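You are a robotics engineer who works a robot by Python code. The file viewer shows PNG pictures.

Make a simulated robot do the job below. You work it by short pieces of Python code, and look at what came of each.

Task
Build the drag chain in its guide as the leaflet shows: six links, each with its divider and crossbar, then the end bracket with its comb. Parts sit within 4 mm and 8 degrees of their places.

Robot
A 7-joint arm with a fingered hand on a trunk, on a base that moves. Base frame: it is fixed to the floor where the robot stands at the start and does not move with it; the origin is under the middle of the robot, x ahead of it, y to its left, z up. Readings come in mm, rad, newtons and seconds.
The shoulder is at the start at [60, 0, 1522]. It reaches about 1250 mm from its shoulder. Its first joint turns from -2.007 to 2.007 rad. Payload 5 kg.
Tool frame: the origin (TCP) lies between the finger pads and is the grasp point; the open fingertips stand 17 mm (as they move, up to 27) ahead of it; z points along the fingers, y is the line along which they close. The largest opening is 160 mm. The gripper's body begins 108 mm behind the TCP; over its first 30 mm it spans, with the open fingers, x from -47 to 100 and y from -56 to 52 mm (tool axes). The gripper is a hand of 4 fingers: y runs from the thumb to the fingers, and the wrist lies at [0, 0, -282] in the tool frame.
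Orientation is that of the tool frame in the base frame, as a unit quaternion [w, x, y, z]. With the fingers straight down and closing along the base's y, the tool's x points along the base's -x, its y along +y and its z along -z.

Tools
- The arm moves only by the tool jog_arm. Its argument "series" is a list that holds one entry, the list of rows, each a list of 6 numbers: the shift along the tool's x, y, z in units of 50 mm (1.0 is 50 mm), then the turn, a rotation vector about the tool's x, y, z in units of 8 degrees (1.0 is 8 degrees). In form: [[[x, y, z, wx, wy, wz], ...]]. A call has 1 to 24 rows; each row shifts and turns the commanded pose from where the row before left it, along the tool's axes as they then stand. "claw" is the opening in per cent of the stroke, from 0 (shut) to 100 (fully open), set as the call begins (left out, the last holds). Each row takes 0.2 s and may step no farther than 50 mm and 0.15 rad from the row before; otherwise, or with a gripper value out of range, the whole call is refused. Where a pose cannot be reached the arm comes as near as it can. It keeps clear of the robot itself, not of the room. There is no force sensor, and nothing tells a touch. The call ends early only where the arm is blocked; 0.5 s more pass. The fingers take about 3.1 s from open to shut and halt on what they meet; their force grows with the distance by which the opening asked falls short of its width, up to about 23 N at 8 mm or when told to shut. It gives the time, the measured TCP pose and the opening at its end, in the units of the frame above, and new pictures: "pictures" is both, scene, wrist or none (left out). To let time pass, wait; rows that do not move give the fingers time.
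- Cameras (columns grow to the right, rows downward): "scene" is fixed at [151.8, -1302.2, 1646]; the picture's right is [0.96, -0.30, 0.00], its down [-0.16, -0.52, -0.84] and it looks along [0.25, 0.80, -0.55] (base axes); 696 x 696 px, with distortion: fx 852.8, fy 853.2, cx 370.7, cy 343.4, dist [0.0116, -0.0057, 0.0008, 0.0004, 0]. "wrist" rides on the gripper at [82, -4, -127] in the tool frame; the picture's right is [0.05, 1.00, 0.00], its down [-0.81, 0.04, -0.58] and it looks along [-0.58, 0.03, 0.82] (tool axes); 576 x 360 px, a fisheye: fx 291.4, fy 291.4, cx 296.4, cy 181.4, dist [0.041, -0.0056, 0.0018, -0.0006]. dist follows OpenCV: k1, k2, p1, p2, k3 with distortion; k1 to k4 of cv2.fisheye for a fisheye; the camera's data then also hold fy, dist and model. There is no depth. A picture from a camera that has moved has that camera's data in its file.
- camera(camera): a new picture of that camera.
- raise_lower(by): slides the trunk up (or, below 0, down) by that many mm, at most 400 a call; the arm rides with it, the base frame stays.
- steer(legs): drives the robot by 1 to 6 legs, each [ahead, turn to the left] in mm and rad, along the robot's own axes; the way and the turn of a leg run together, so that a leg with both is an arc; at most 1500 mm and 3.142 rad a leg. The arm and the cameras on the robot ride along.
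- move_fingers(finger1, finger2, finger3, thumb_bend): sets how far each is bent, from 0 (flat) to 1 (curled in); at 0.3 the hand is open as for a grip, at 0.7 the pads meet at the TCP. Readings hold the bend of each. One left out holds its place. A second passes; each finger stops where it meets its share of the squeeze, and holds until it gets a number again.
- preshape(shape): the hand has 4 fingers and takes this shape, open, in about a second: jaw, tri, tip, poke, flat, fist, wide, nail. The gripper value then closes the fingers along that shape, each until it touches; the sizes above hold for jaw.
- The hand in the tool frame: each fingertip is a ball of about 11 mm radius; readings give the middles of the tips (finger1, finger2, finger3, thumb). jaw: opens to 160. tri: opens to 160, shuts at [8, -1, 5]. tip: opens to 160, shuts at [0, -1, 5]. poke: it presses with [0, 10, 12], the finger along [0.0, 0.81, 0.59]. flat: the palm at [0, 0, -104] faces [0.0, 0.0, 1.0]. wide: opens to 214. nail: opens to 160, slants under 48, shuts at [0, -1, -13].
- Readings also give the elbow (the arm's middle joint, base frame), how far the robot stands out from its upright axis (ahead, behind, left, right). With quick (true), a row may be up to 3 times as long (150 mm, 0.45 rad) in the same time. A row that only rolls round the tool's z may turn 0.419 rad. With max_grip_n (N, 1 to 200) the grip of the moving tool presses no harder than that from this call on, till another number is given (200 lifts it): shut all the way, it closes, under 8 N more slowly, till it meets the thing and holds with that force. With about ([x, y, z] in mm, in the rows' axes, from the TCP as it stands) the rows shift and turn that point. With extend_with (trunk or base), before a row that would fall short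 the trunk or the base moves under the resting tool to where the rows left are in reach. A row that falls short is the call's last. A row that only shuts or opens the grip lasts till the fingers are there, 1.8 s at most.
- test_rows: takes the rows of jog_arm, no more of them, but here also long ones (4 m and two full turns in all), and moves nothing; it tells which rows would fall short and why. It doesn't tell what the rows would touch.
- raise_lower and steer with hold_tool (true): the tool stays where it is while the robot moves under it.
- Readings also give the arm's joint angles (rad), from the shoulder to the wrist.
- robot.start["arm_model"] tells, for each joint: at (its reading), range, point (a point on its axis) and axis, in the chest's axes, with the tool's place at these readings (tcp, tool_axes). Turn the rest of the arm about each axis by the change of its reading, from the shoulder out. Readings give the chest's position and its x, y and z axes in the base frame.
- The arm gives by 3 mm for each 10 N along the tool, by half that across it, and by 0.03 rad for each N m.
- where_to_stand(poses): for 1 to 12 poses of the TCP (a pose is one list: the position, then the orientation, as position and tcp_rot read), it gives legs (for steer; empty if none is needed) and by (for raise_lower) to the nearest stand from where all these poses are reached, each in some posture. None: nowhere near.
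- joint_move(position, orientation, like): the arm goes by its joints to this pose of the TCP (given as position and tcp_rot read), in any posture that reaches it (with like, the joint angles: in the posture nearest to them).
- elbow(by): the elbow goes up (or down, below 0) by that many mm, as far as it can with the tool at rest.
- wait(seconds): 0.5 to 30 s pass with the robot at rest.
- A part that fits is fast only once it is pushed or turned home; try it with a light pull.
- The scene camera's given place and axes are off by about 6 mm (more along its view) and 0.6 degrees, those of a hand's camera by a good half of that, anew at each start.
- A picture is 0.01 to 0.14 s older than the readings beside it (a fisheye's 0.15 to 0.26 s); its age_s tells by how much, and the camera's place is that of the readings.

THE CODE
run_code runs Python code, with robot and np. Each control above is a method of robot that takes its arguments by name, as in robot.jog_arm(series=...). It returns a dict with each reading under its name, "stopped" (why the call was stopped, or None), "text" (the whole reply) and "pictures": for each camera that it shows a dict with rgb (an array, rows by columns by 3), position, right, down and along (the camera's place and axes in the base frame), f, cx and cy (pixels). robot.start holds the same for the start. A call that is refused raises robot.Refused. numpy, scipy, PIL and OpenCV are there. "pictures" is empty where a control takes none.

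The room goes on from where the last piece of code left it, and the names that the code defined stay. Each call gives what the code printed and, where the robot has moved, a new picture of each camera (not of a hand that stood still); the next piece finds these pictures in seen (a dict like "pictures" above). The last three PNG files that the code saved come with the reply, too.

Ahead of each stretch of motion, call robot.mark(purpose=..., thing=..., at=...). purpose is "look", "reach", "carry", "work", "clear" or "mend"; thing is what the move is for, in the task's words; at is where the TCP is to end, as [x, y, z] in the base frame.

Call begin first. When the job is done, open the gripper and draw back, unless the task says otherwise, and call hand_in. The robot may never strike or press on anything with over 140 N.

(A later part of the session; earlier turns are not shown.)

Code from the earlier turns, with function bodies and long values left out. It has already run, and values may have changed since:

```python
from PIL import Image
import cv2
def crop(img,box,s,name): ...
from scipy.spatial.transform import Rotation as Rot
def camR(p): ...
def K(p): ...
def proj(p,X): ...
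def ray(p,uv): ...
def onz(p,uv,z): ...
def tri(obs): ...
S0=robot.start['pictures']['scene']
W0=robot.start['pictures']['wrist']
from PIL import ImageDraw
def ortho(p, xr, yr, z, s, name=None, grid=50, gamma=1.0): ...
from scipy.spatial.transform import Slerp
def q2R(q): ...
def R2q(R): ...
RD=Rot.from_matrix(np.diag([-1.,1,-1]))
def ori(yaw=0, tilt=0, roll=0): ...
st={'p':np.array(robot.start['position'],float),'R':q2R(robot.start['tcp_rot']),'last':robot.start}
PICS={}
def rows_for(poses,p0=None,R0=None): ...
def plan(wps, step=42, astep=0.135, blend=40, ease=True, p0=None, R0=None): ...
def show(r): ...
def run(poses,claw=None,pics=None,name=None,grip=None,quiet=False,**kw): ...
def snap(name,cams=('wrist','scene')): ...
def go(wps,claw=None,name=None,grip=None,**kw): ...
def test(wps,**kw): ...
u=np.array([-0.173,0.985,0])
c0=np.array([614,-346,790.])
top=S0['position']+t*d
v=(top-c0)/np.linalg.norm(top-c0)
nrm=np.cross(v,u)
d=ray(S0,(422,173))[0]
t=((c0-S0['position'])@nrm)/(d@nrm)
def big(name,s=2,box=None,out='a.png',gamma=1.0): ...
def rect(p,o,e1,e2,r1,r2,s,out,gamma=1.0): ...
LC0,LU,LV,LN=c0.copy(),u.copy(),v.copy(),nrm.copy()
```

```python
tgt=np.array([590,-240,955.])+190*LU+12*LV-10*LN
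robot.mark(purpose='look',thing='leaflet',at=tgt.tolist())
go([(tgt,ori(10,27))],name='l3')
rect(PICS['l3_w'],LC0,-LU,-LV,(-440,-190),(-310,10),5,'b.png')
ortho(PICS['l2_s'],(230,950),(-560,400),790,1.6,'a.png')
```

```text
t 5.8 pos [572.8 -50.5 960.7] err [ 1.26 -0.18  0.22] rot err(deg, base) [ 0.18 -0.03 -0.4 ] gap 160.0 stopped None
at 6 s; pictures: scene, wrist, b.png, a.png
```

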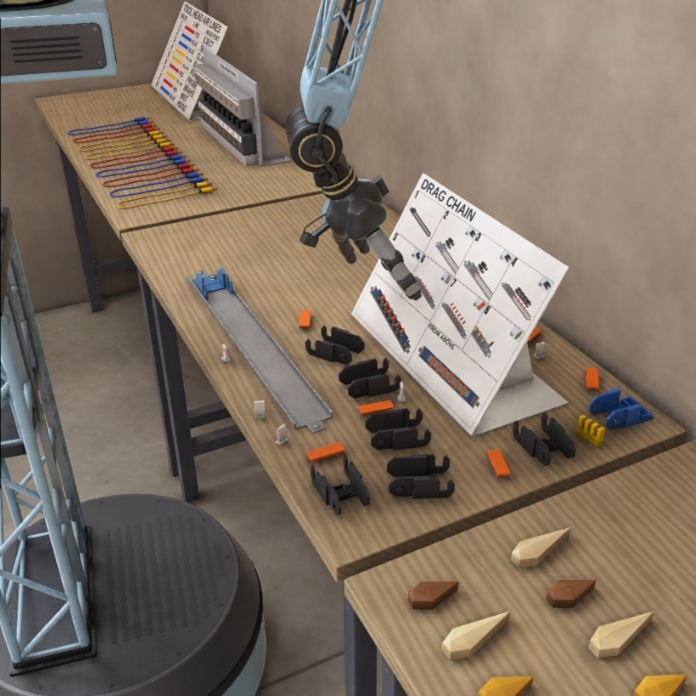

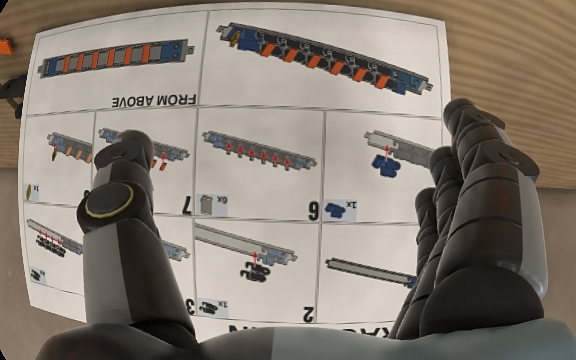

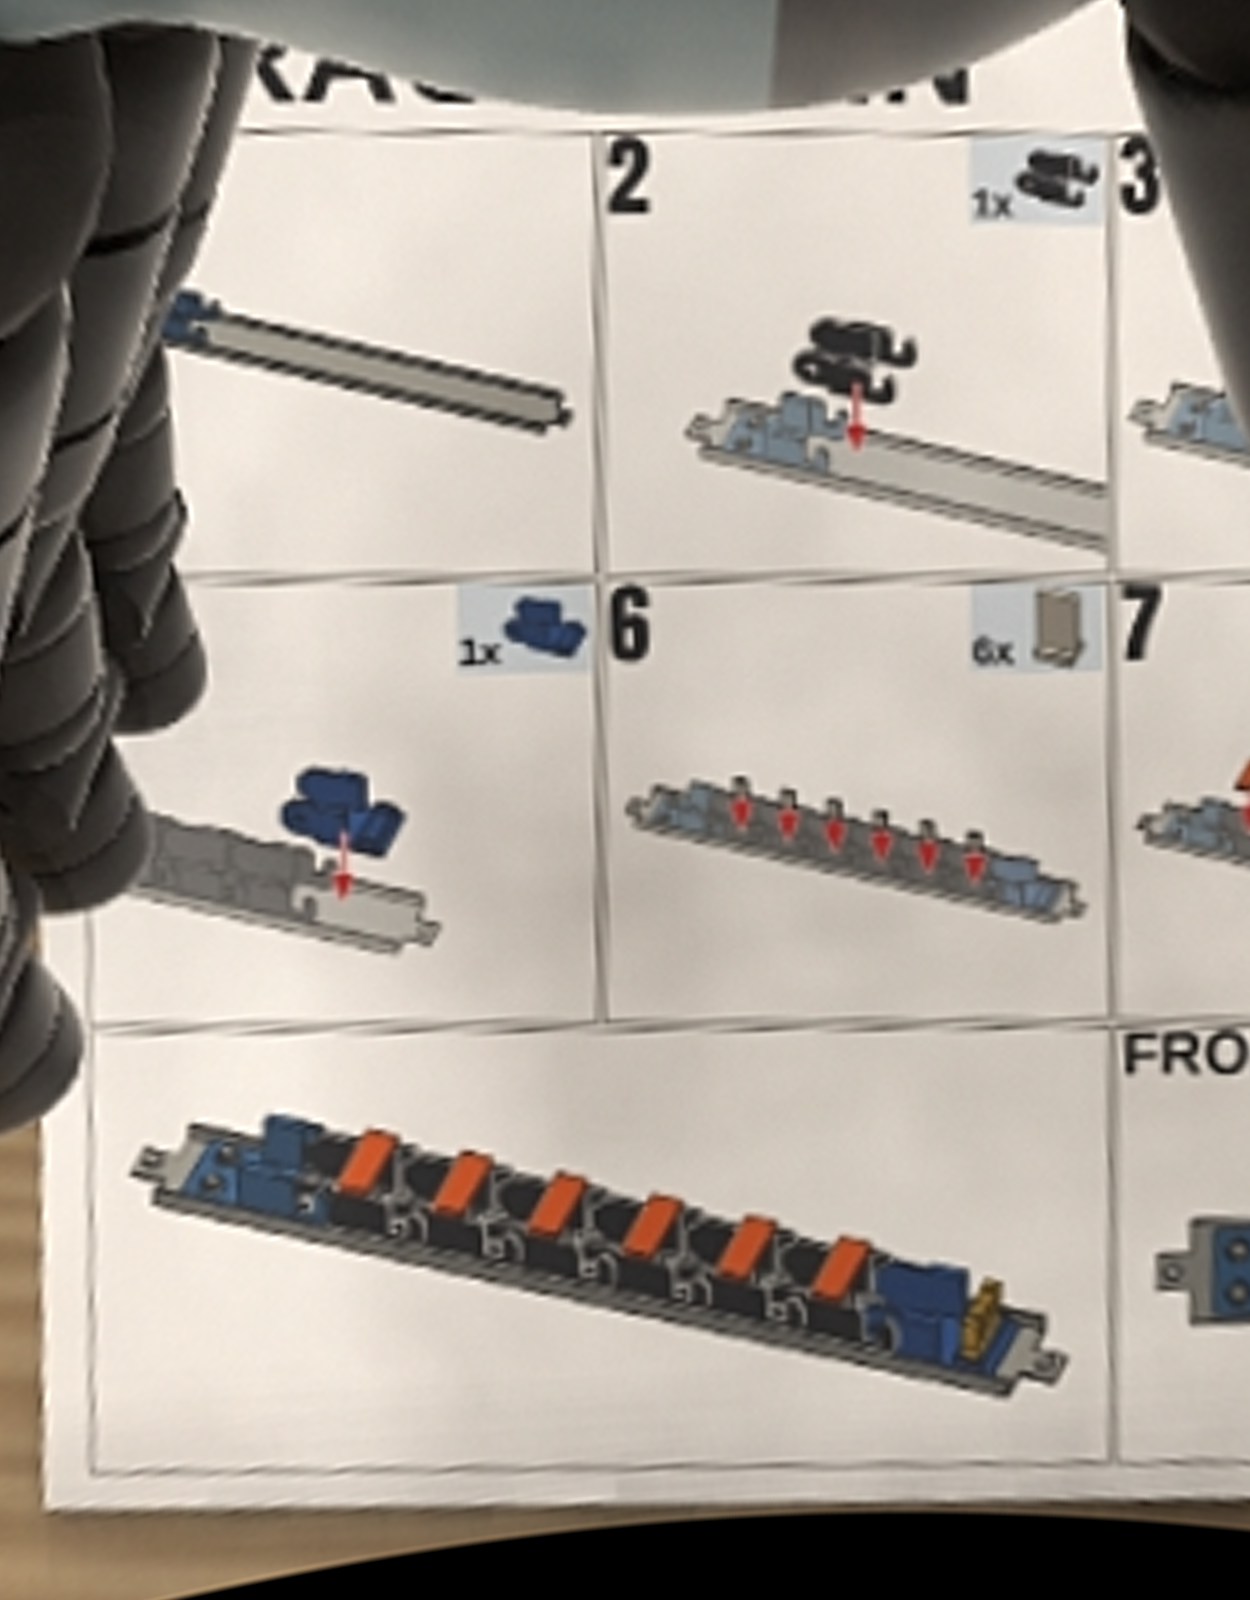

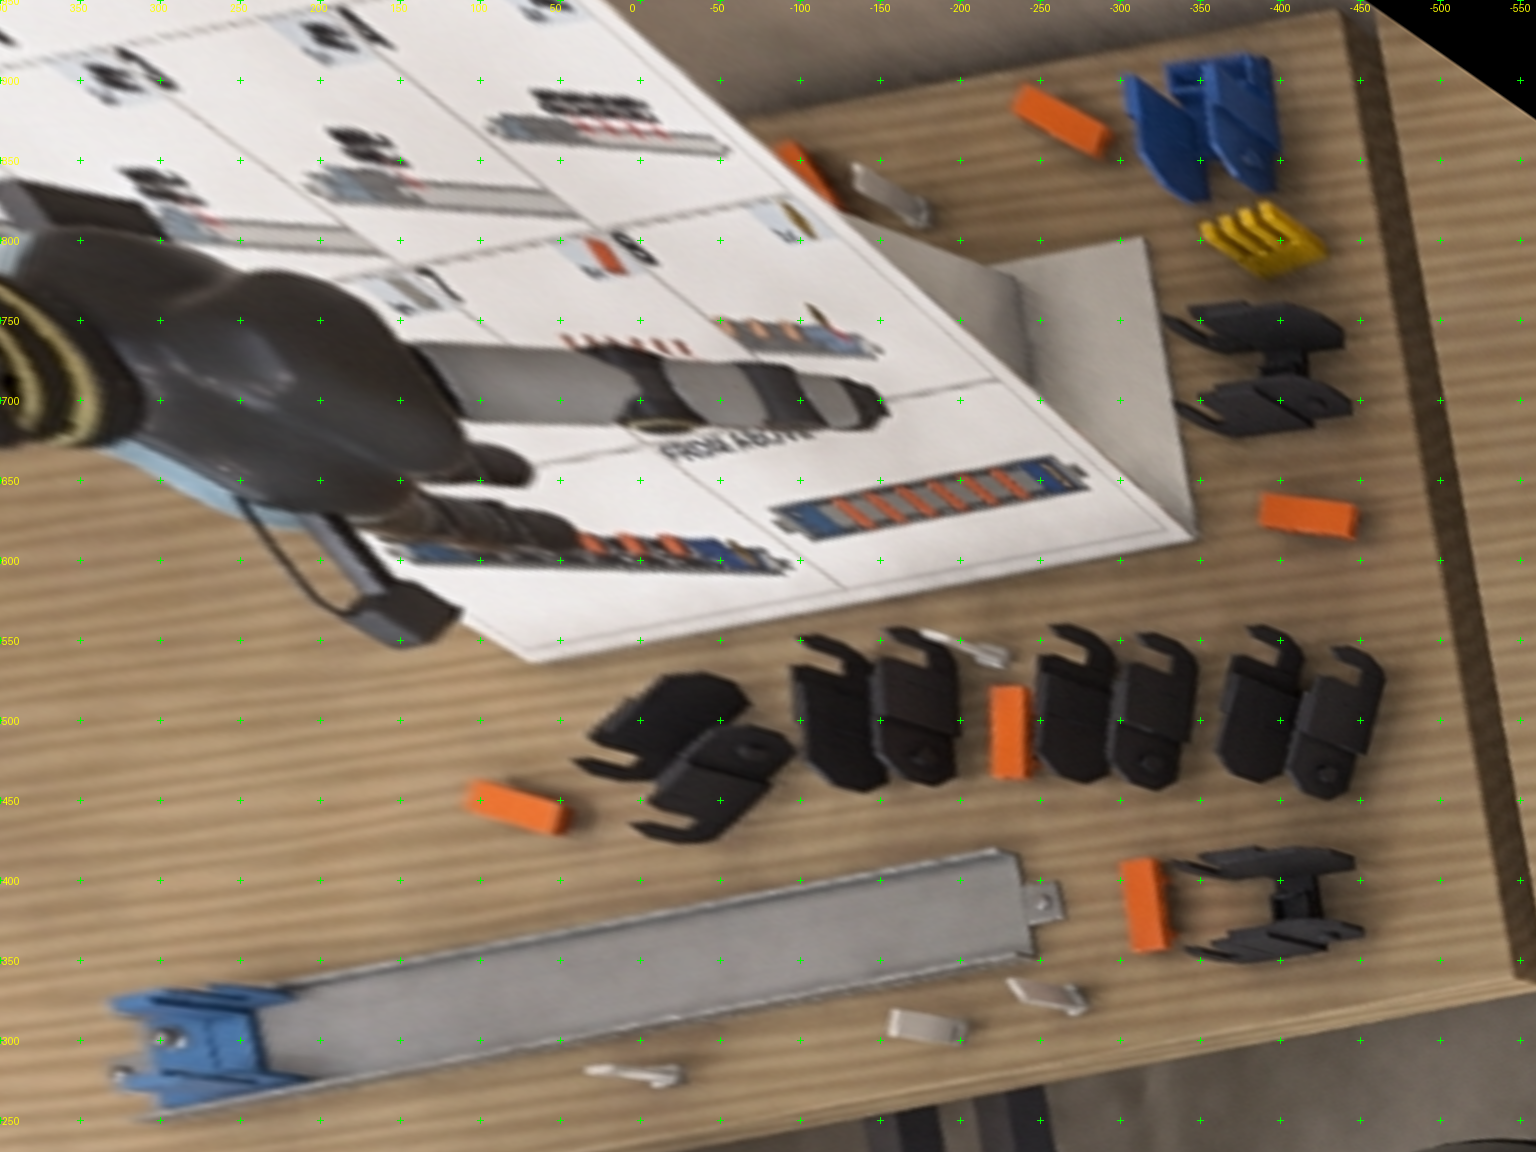

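```python
print(st['last']['text'])
big('l1_w',7,(230,0,430,190),'a.png',0.5)
big('l3_s',7,(290,310,470,520),'b.png',0.55)
big('l3_s',8,(500,315,670,480),'c.png',0.6)
```

```text
time: 5.8
position: [572.8, -50.5, 960.7]
tcp_rot: [0.233, -0.081, 0.969, 0.021]
finger_gap: 160.0
shape: jaw
bend: [0.3, 0.3, 0.3, 0.3]
fingertips: [[30.1, 89.8, 5.8], [0.6, 90.6, 5.0], [-29.7, 90.3, 6.0], [-0.1, -91.6, 3.5]]
joint angles: [0.316, 1.199, 0.12, 2.234, -0.143, -0.719, -1.908]
elbow: [515.5, -145.9, 1662.7]
joints allow a turn about the tool's z of: [3.491, -2.618]
trunk travel left (down, up): [-877.0, 113.0]
robot x, y, heading: [-3.2, 0.3, 0.002]
stands out: [607.0, 310.0, 350.0, 350.0]
chest position: [0.3, -0.3, 1520.8]
chest axes: [[1.0, -0.0002, -0.0001], [0.0002, 1.0, -0.0001], [0.0001, 0.0001, 1.0]]
at 6 s; pictures: a.png, b.png, c.png
```

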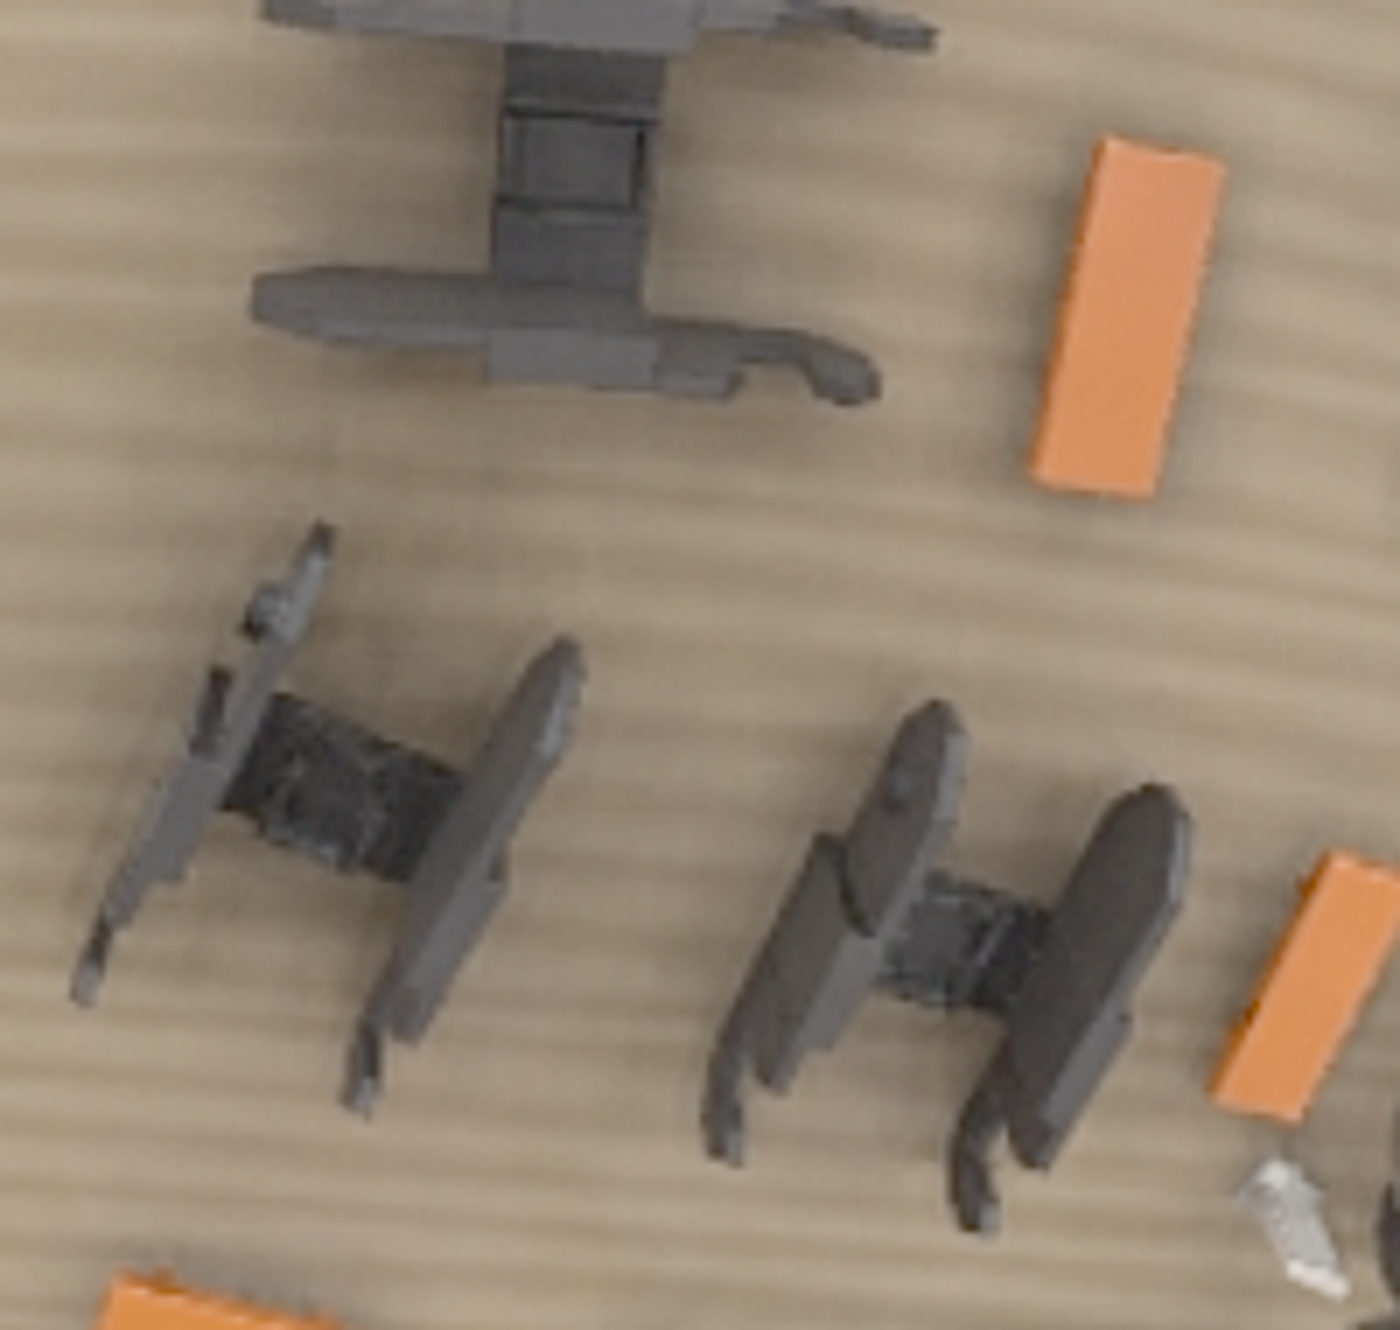

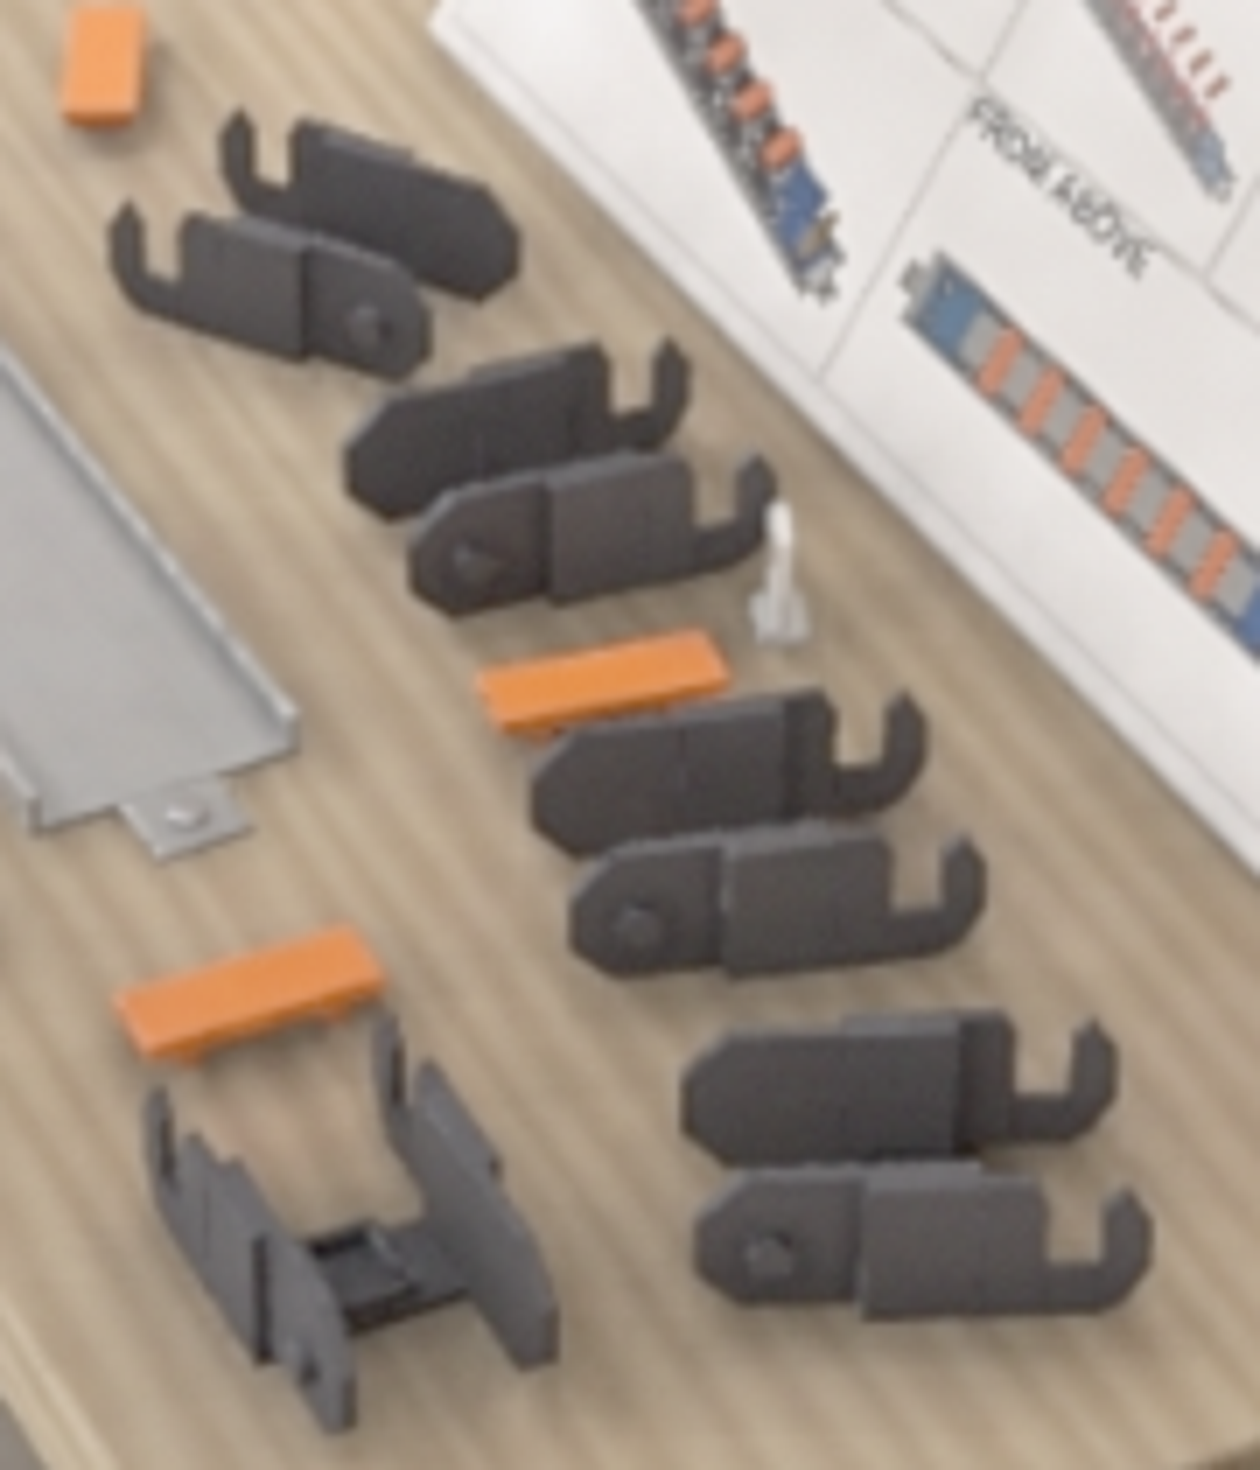

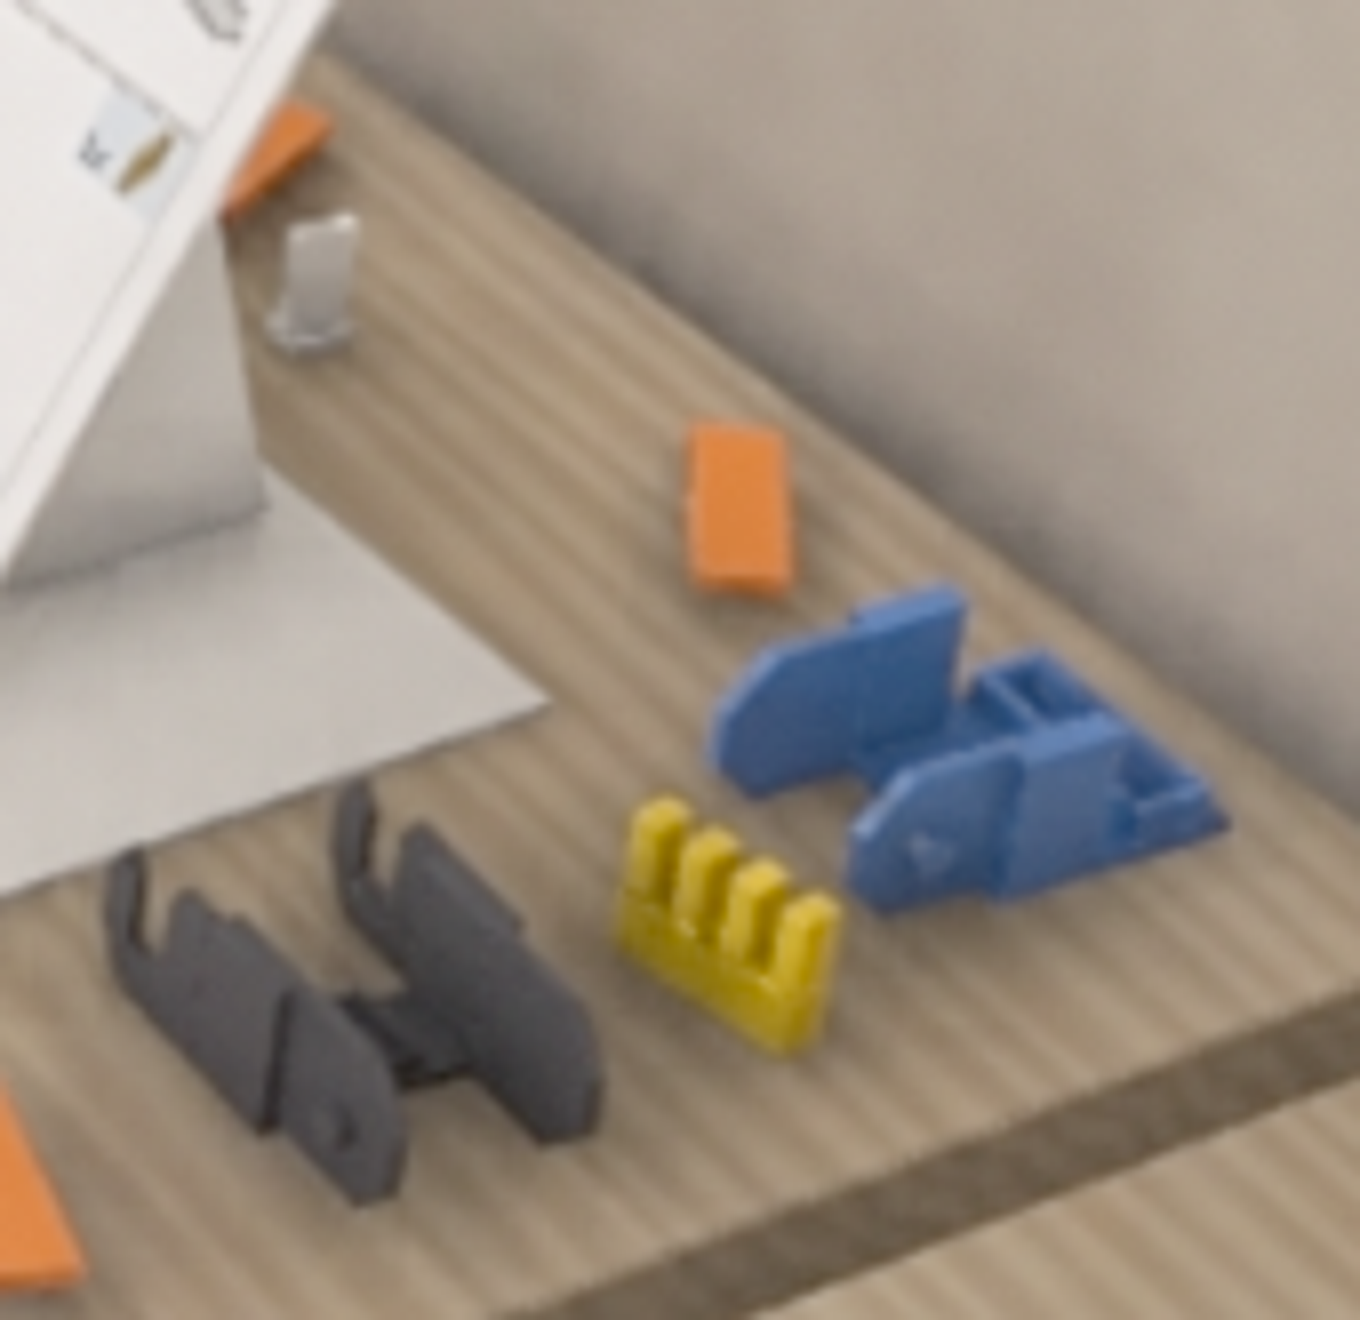

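```python
S=PICS['l3_s']; W1=PICS['l1_w']
def cp(o,s,uv): return (o[0]+uv[0]/s-0.5,o[1]+uv[1]/s-0.5)
w=lambda *uv: cp((230,0),7,uv); s_=lambda *uv: cp((290,310),7,uv)
for nm,a,b in [('d hookL',w(88,975),s_(1130,1187)),('d hookR',w(365,1085),s_(1093,1020)),('d pin',w(258,608),s_(767,1255)),('d step topL',w(192,752),s_(865,1183)),
  ('c hookL',w(733,1140),s_(965,838)),('c hookR',w(985,1212),s_(905,692)),('c pin',w(893,780),s_(637,927)),
  ('bar1',w(1103,138),s_(115,995)),('bar2',w(1226,162),s_(140,1040)),('bar2b',w(1226,162),s_(115,995)),('bar3',w(1155,497),s_(352,925)),('bar4',w(1032,482),s_(385,968)),('bar1b',w(1103,138),s_(140,1040))]:
    print(nm,*tri([(W1,a),(S,b)]))
w=lambda *uv: cp((0,0),2.5,uv)
print('screw',*tri([(W1,w(1104,165)),(S,s_(186,818))]))
print('leaf',*tri([(W1,w(790,481)),(S,(471,435)),(PICS['l2_w'],(179,28))]))
for t in [[((475,-40,900),ori(-100)),((475,-40,880),ori(-225))],[((475,-40,880),ori(135))],[((385,-410,900),ori(-130)),((385,-410,880),ori(-270))],[((385,-410,880),ori(90))],[((320,200,850),ori(-80))]]:
    test(t)
```

```text
d hookL [ 531.58 -464.29  822.46] [array([ 0. , -0.5]), array([ 0.3, -0.3])]
d hookR [ 543.83 -413.15  822.12] [array([ 0. , -0.7]), array([ 0.4, -0.4])]
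d pin [ 462.19 -446.89  809.  ] [array([ 0.4, -2.7]), array([ 1.9, -1. ])]
d step topL [ 480.46 -452.6   828.67] [array([ 0.3, -2.6]), array([ 1.7, -1.1])]
c hookL [ 540.84 -345.63  820.62] [array([-0. , -1.3]), array([ 0.7, -0.8])]
c hookR [ 545.24 -294.    821.95] [array([-0., -1.]), array([ 0.5, -0.6])]
c pin [ 469.61 -336.39  805.96] [array([ 0.4, -2.4]), array([ 1.6, -1. ])]
bar1 [ 353.84 -341.75  818.41] [array([ 2.4, -4.1]), array([ 3.4, -0.2])]
bar2 [ 359.51 -307.91  776.26] [array([-0.6,  0.8]), array([-0.8,  0. ])]
bar2b [ 355.82 -314.65  795.63] [array([ 0.7, -1.1]), array([ 1., -0.])]
bar3 [ 412.45 -305.84  795.15] [array([ 0.6, -1.6]), array([ 1.3, -0.4])]
bar4 [ 414.01 -329.55  801.69] [array([ 0.8, -2.1]), array([ 1.6, -0.5])]
bar1b [ 357.36 -336.5   800.49] [array([ 1.2, -2. ]), array([ 1.7, -0.1])]
screw [ 389.63 -244.17  783.35] [array([ 0.8, -1.3]), array([ 1.2, -0.1])]
leaf [ 616.06 -349.39  796.89] [array([-0.3, -0.8]), array([ 2.3, -2.2]), array([ 0.5, -4. ])]
every row is in reach
fingertips at the last pose, as now bent (base frame): [[433.0, -124.0, 875.0], [411.0, -103.0, 875.0], [390.0, -81.0, 875.0], [540.0, 26.0, 877.0]]
every row is in reach
fingertips at the last pose, as now bent (base frame): [[433.0, -124.0, 875.0], [412.0, -103.0, 875.0], [390.0, -81.0, 875.0], [540.0, 26.0, 877.0]]
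every row is in reach
fingertips at the last pose, as now bent (base frame): [[295.0, -439.0, 875.0], [295.0, -409.0, 875.0], [295.0, -379.0, 875.0], [477.0, -409.0, 877.0]]
every row is in reach
fingertips at the last pose, as now bent (base frame): [[295.0, -439.0, 875.0], [295.0, -409.0, 875.0], [295.0, -379.0, 875.0], [477.0, -409.0, 877.0]]
every row is in reach
fingertips at the last pose, as now bent (base frame): [[404.0, 246.0, 845.0], [409.0, 217.0, 845.0], [414.0, 187.0, 845.0], [230.0, 185.0, 847.0]]
at 6 s; pictures: scene, wrist
```

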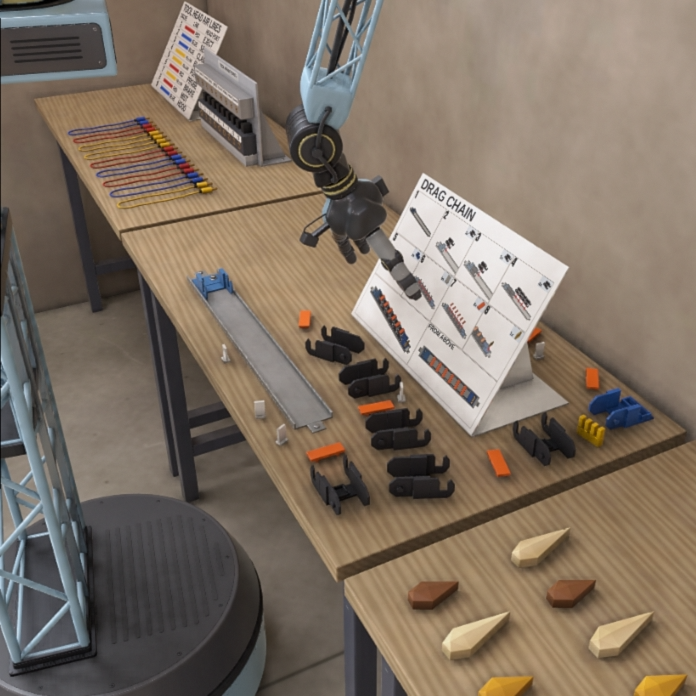

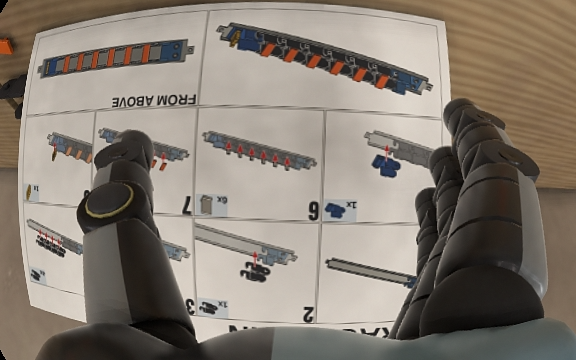

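```python
src=r'''
from scipy.optimize import least_squares
from scipy.spatial import ConvexHull
from scipy.ndimage import map_coordinates, gaussian_filter
def prism(xz,y0,y1): return np.array([(x,y,z) for y in(y0,y1) for x,z in xz],float)
def box(x0,x1,y0,y1,z0,z1): return prism([(x0,z0),(x1,z0),(x1,z1),(x0,z1)],y0,y1)
def m_link(g):
    P=g['P']/2;H=g['H'];R=g['R'];c=g['c'];m=g['m'];s=g['s'];sb=g['sb'];yi=g['yi'];ym=g['ym'];yo=g['yo'];ht=g['ht'];pr=g['pr'];ch=g['ch']
    out=[]
    for k in(1,-1):
        out.append(prism([(-P-R,c),(-P-R+c,0),(m,0),(m,H),(-P-R+c,H),(-P-R,H-c)],k*yi,k*ym))
        out.append(prism([(-m,0),(P-s,0),(P-s,H-ch),(P-s-ch,H),(-m,H)],k*ym,k*yo))
        out.append(prism([(P-s-1,0),(P+R-c,0),(P+R-c+sb*.9,sb*.9),(P+R-c+sb*.9,sb),(P-s-1,sb)],k*ym,k*yo))
        out.append(prism([(P+s,sb-2),(P+R-c,0),(P+R,c),(P+R,H-c),(P+R-(ht-H+c),ht),(P+s,ht-g['hc'])],k*ym,k*yo))
        out.append(prism([(-P+pr*np.cos(a),H/2+pr*np.sin(a)) for a in np.arange(8)*np.pi/4],k*ym,k*g['yp']))
    out.append(box(-m,m,-yi-1,yi+1,0,g['fl']))
    return out
def m_bar(g):
    return [box(-g['bw']/2,g['bw']/2,-g['bl']/2,g['bl']/2,g['b0'],g['b1'])]
MODELS={'link':m_link,'bar':m_bar}
G=dict(P=62,H=34,R=17,c=10,m=11,s=5.5,sb=11,yi=20,ym=24,yo=28,ht=31,pr=4.5,ch=2,hc=4,yp=28,fl=6,bw=19,bl=56,b0=4,b1=8,zt=790)
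for c_ in 'ws':
    for k_ in ('tx','ty','tz','rx','ry','rz'): G[c_+k_]=0.
OBJ={}
def cam(name,g=None):
    g=G if g is None else g; p=dict(PICS[name]); c=name[-1]; R=camR(p)
    p['position']=p['position']+np.array([g[c+'tx'],g[c+'ty'],g[c+'tz']])@R
    R=Rot.from_rotvec(np.radians([g[c+'rx'],g[c+'ry'],g[c+'rz']])).as_matrix()@R
    if name+'.dx' in g:
        p['position']=p['position']+np.array([g[name+'.dx'],g[name+'.dy'],g[name+'.dz']])
        R=Rot.from_rotvec(np.radians([g[name+'.ax'],g[name+'.ay'],g[name+'.az']])).as_matrix()@R
    p['right'],p['down'],p['along']=R; return p
def addobj(n,kind,x,y,yaw,z=0,pitch=0,roll=0):
    OBJ[n]=kind
    for k,v in zip(('x','y','z','yaw','pitch','roll'),(x,y,z,yaw,pitch,roll)): G[n+'.'+k]=float(v)
def opose(n,g=None):
    g=G if g is None else g
    return np.array([g[n+'.x'],g[n+'.y'],g['zt']+g[n+'.z']]),Rot.from_euler('ZYX',[g[n+'.yaw'],g[n+'.pitch'],g[n+'.roll']],degrees=True)
def pieces(n,g=None):
    g=G if g is None else g; p,R=opose(n,g); M=R.as_matrix()
    return [v@M.T+p for v in MODELS[OBJ[n]](g)]
def chan(name,kind):
    a=PICS[name]['rgb'].astype(float)
    if kind in('link',): return -np.log(a@[.6,.4,0]+25)*100
    if kind in('bar',): return (a[...,0]-a[...,1])*1.0+0.0*a[...,2]
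    if kind in('brk','fix'): return -np.log(a[...,0]+25)*100
    if kind in('comb',): return -np.log(a[...,2]+25)*100
    return a@[0,.3,.7]
MASK={}
def hulls(c,ps):
    hs=[]
    for v in ps:
        uv=proj(c,v); h=ConvexHull(uv,qhull_options='QJ'); hs.append((uv,h))
    return hs
def samples(pn,n,others=(),sp=2.0):
    c=cam(pn); ps=pieces(n); hs=hulls(c,ps); oh=[]
    for o in others:
        if o!=n: oh+=hulls(c,pieces(o))
    offs=np.r_[0,np.cumsum([len(v) for v in ps])]; I=[];J=[];T=[];N=[]; Hh,Ww=c['rgb'].shape[:2]
    for k,(uv,h) in enumerate(hs):
        vs=h.vertices
        for i,j in zip(vs,np.roll(vs,-1)):
            d=uv[j]-uv[i]; L=np.linalg.norm(d)
            if L<1.5: continue
            m=max(1,int(L/sp)); t=(np.arange(m)+.5)/m; nn=np.array([d[1],-d[0]])/L
            q0=uv[i]+t[:,None]*d
            ok=(q0[:,0]>3)&(q0[:,0]<Ww-4)&(q0[:,1]>3)&(q0[:,1]<Hh-4)
            for e in (0.4,2.0):
                q=q0+e*nn
                for k2,(uv2,h2) in enumerate(hs+oh):
                    if k2!=k: ok&=(q@h2.equations[:,:2].T+h2.equations[:,2]).max(1)>0
            if pn in MASK:
                qi=np.clip(q0.round().astype(int),0,[Ww-1,Hh-1]); ok&=~MASK[pn][qi[:,1],qi[:,0]]
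            for tt in t[ok]: I.append(offs[k]+i);J.append(offs[k]+j);T.append(tt);N.append(nn)
    return np.array(I,int),np.array(J,int),np.array(T),np.array(N).reshape(-1,2)
def sproj(pn,n,S,g):
    V=np.vstack(pieces(n,g)); X=V[S[0]]*(1-S[2][:,None])+V[S[1]]*S[2][:,None]; return proj(cam(pn,g),X)
def search(pn,n,S,r,thr=4):
    uv=sproj(pn,n,S,G); im=gaussian_filter(chan(pn,OBJ[n]),0.5); ts=np.arange(-r-.5,r+.51,.25)
    q=uv[:,None,:]+ts[None,:,None]*S[3][:,None,:]
    pr=map_coordinates(im,[q[...,1],q[...,0]],order=3,mode='nearest'); gr=(pr[:,:-4]-pr[:,4:]); tm=ts[2:-2]
    if OBJ[n] in ('guide','div','any'): gr=np.abs(gr)
    k=(gr*np.exp(-0.5*(tm/(1.3*r))**2)).argmax(1); ii=np.arange(len(k)); ok=(gr[ii,k]>thr)&(k>0)&(k<len(tm)-1); k=np.clip(k,1,len(tm)-2)
    a,b,c=gr[ii,k-1],gr[ii,k],gr[ii,k+1]; den=a-2*b+c; off=np.clip(np.where(np.abs(den)>1e-9,0.5*(a-c)/np.where(np.abs(den)>1e-9,den,1),0),-1,1)
    return uv+(tm[k]+.25*off)[:,None]*S[3],ok
PTS=[]
def fit(pairs,free,rs=(6,4,2.5,2),prior={},others=(),pts=False,verbose=True,sp=2.0):
    g0=dict(G)
    for r in rs:
        D=[]
        for pn,n in pairs:
            S=samples(pn,n,others,sp)
            if len(S[0])==0: continue
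            q,ok=search(pn,n,S,r); S=tuple(s[ok] for s in S)
            if ok.sum(): D.append((pn,n,S,q[ok]))
        def f(x):
            g=dict(G); g.update(zip(free,x)); res=[((sproj(pn,n,S,g)-q)*S[3]).sum(1) for pn,n,S,q in D]
            if pts:
                for pn,nm,uv in PTS: res.append(2*(proj(cam(pn,g),[g[nm+'.x'],g[nm+'.y'],g['zt']+g[nm+'.z']])[0]-uv))
            res.append(np.array([(g[k]-(v[0] if isinstance(v,tuple) else g0[k]))/(v[1] if isinstance(v,tuple) else v) for k,v in prior.items()]))
            return np.concatenate(res)
        x0=np.array([G[k] for k in free],float)
        s=least_squares(lambda d:f(x0+d),np.zeros(len(free)),loss='soft_l1' if r>3 else 'cauchy',f_scale=0.6,max_nfev=15,diff_step=None)
        G.update(zip(free,(x0+s.x).tolist()))
    if verbose:
        try: sd=np.sqrt(np.diag(np.linalg.pinv(s.jac.T@s.jac)))*0.6
        except: sd=np.zeros(len(free))
        print('n',len(s.fun),'med',np.median(np.abs(s.fun)).round(2),' '.join('%s=%.2f(%.2f)'%(k,G[k],e) for k,e in zip(free,sd)))
    return D
def xyw(*ns): return [n+'.'+k for n in ns for k in('x','y','yaw')]
def all6(n): return [n+'.'+k for k in('x','y','z','yaw','pitch','roll')]
def overlay(pn,ns,out='a.png',s=None,box=None,gamma=0.6,wire=False,pad=15,extra=None):
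    c=cam(pn); Hh,Ww=c['rgb'].shape[:2]
    if box is None:
        uv=np.vstack([proj(c,np.vstack(pieces(n))) for n in ns]); box=(int(max(0,uv[:,0].min()-pad)),int(max(0,uv[:,1].min()-pad)),int(min(Ww,uv[:,0].max()+pad)),int(min(Hh,uv[:,1].max()+pad)))
    if s is None: s=max(1,int(min(1300/(box[2]-box[0]),1100/(box[3]-box[1]),9)))
    im=big(pn,s,box,out,gamma); d=ImageDraw.Draw(im); cols=[(0,255,0),(255,0,0),(0,255,255),(255,0,255),(255,255,0)]
    for k,n in enumerate(ns):
        if wire:
            for v in pieces(n):
                h=len(v)//2
                for i in range(h):
                    for a,b in((i,(i+1)%h),(h+i,h+(i+1)%h),(i,h+i)):
                        q=(proj(c,v[a]+np.linspace(0,1,8)[:,None]*(v[b]-v[a]))+.5-box[:2])*s; d.line([tuple(x) for x in q],fill=cols[k%5])
        else:
            S=samples(pn,n,(),1.0)
            if len(S[0]):
                for u,v in (sproj(pn,n,S,G)+.5-box[:2])*s: d.rectangle([u-.5,v-.5,u+.5,v+.5],fill=cols[k%5])
    if extra is not None:
        for u,v in (proj(c,extra)+.5-box[:2])*s: d.line([u-5,v,u+5,v],fill=(255,255,0)); d.line([u,v-5,u,v+5],fill=(255,255,0))
    im.save(out); return im
'''
exec(src)
addobj('La','link',470,-50,135);addobj('Lb','link',505,-175,0);addobj('Lc','link',503,-315,-3);addobj('Ld','link',497,-427,-13);addobj('Le','link',386,-408,90);addobj('Lf','link',722,-402,90)
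LK=['La','Lb','Lc','Ld','Le','Lf']
for n in LK: fit([('l3_s',n)],xyw(n),rs=(8,6,4,3,2))
overlay('l3_s',LK,'a.png')
overlay('l1_w',['Lc','Ld','Le','Lf'],'b.png')
```

```text
n 103 med 0.39 La.x=470.94(0.29) La.y=-55.35(0.50) La.yaw=131.31(0.44)
n 110 med 0.46 Lb.x=498.51(0.39) Lb.y=-172.12(0.36) Lb.yaw=4.96(0.59)
n 117 med 0.4 Lc.x=499.92(0.32) Lc.y=-316.69(0.28) Lc.yaw=-6.58(0.47)
n 140 med 0.57 Ld.x=496.31(0.30) Ld.y=-429.46(0.26) Ld.yaw=-13.86(0.47)
n 129 med 0.34 Le.x=381.61(0.13) Le.y=-414.11(0.44) Le.yaw=98.11(0.24)
n 132 med 0.36 Lf.x=708.92(0.16) Lf.y=-406.00(0.47) Lf.yaw=95.80(0.29)
at 6 s; pictures: a.png, b.png
```

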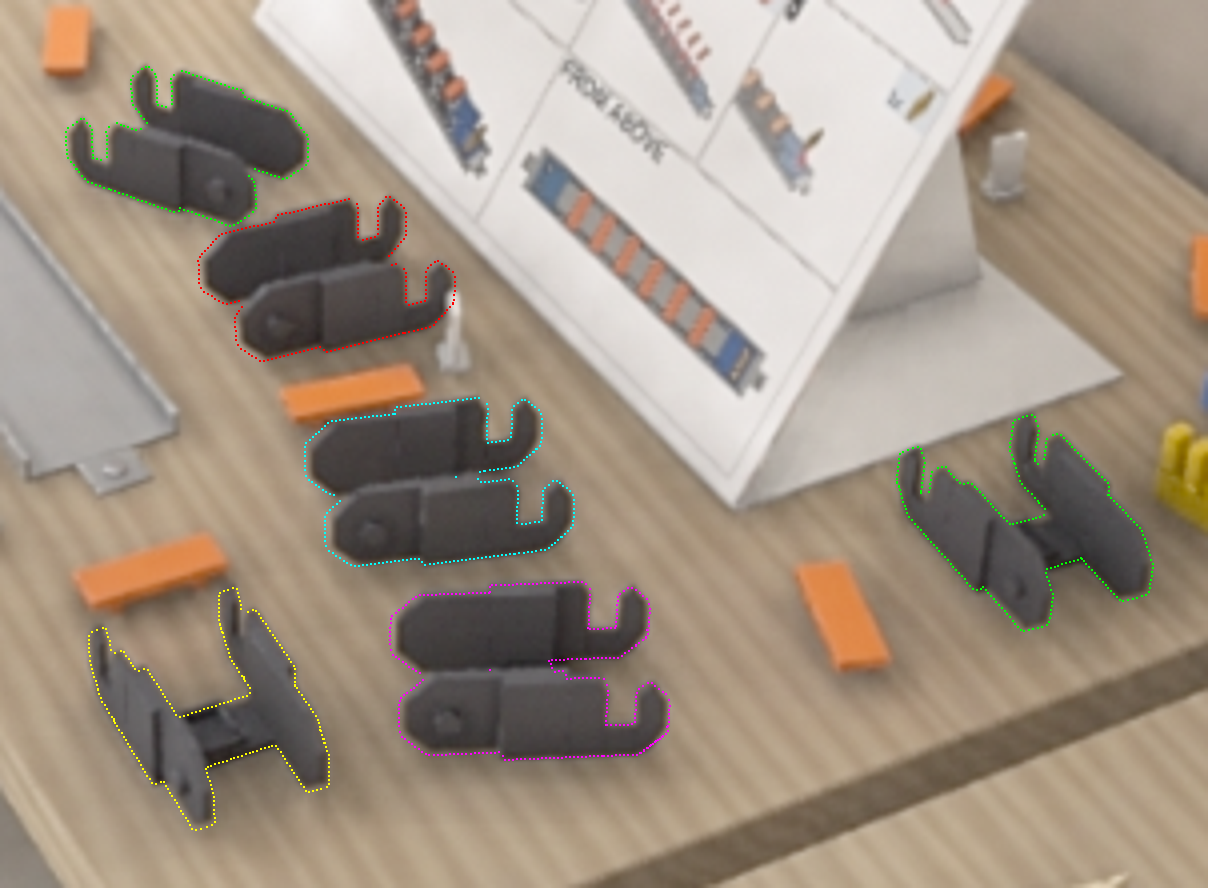

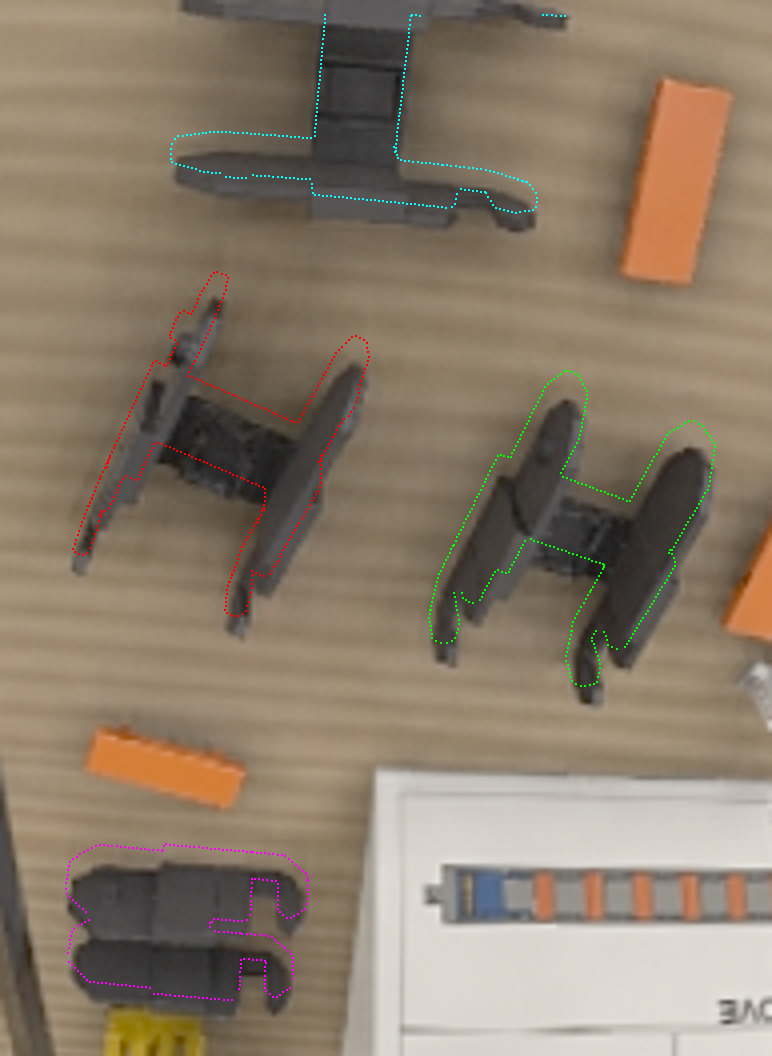

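```python
def chan(name,kind):
    a=PICS[name]['rgb'].astype(float)
    if kind in('link',): return -(a@[.6,.4,0])
    if kind in('bar',): return (a[...,0]-a[...,1])*1.0
    if kind in('brk','fix'): return -a[...,0]
    if kind in('comb',): return -a[...,2]
    return a@[0,.3,.7]
def polymask(polys,shape=(360,576)):
    m=np.zeros(shape,np.uint8)
    for p in polys: cv2.fillPoly(m,[np.array(p,np.int32)],1)
    return m>0
JAWM=polymask([[(0,320),(80,318),(78,195),(92,150),(125,124),(152,130),(162,160),(168,240),(200,322),(385,322),(410,270),(410,190),(425,150),(438,140),(440,98),(470,92),(520,120),(545,160),(552,315),(576,315),(576,360),(0,360)]])
for k in('s0_w','l1_w','l2_w','l3_w'): MASK[k]=JAWM
G['stx']=-4
for n in LK: fit([('l3_s',n)],xyw(n),rs=(5,3),verbose=False)
CW=['wtx','wty','wtz','wrx','wry','wrz']; CS=['stx','sty','stz','srx','sry','srz']
PRI={**{k:(0,4.) for k in CW[:3]},**{k:(0,.4) for k in CW[3:]},**{k:(0,8.) for k in CS[:3]},**{k:(0,.7) for k in CS[3:]}}
PAIRS=[('l3_s',n) for n in LK]+[('l1_w',n) for n in('Lc','Ld','Le','Lf')]+[('s0_w',n) for n in('La','Ld','Le','Lf')]+[('l2_w',n) for n in('La','Lf')]
import time; t=time.time()
fit(PAIRS,xyw(*LK)+CW+CS+['zt'],rs=(6,4,2.5),prior=PRI,sp=3)
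SH=['P','H','R','c','m','s','sb','yi','ym','yo','ht','pr','yp']
fit(PAIRS,xyw(*LK)+CW+CS+['zt']+SH,rs=(2.5,2),prior={**PRI,**{k:3. for k in SH}},sp=2)
print(time.time()-t)
overlay('l3_s',LK,'a.png')
overlay('l1_w',['Lc','Ld','Le','Lf'],'b.png')
overlay('l2_w',LK,'c.png',box=(0,0,576,200))
```

```text
n 1045 med 0.39 La.x=482.97(2.25) La.y=-48.77(2.68) La.yaw=131.91(0.45) Lb.x=511.18(2.27) Lb.y=-166.17(2.68) Lb.yaw=5.24(0.68) Lc.x=512.03(2.09) Lc.y=-312.01(2.68) Lc.yaw=-6.13(0.29) Ld.x=507.78(2.02) Ld.y=-425.44(2.75) Ld.yaw=-14.32(0.21) Le.x=392.66(1.98) Le.y=-409.85(2.64) Le.yaw=98.37(0.18) Lf.x=721.78(2.19) Lf.y=-401.89(2.90) Lf.yaw=96.18(0.28) wtx=1.43(2.91) wty=-5.43(2.17) wtz=17.43(1.71) wrx=0.06(0.12) wry=0.02(0.09) wrz=-0.04(0.09) stx=7.14(3.79) sty=6.02(4.28) stz=6.20(3.02) srx=-0.05(0.15) sry=-0.10(0.15) srz=-0.01(0.10) zt=777.92(2.27)
n 1539 med 0.19 La.x=485.32(1.57) La.y=-47.70(1.66) La.yaw=132.76(0.32) Lb.x=513.71(1.53) Lb.y=-165.60(1.74) Lb.yaw=5.05(0.36) Lc.x=515.33(1.43) Lc.y=-312.09(1.82) Lc.yaw=-5.95(0.17) Ld.x=511.51(1.40) Ld.y=-426.06(1.90) Ld.yaw=-14.16(0.16) Le.x=395.31(1.34) Le.y=-411.03(1.80) Le.yaw=98.65(0.13) Lf.x=725.77(1.64) Lf.y=-401.77(2.04) Lf.yaw=96.69(0.21) wtx=0.20(1.95) wty=-1.00(1.44) wtz=15.46(1.18) wrx=0.11(0.09) wry=-0.03(0.06) wrz=0.04(0.07) stx=11.89(2.45) sty=6.56(2.99) stz=0.27(2.40) srx=-0.23(0.09) sry=0.00(0.10) srz=0.17(0.07) zt=781.43(1.66) P=62.08(0.35) H=34.39(0.20) R=15.69(0.21) c=9.87(0.20) m=12.25(0.10) s=6.16(0.15) sb=11.27(0.26) yi=20.00(0.10) ym=24.24(0.08) yo=28.66(0.09) ht=30.30(0.42) pr=5.45(0.64) yp=28.21(0.28)
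19.199750900268555
at 6 s; pictures: a.png, b.png, c.png
```

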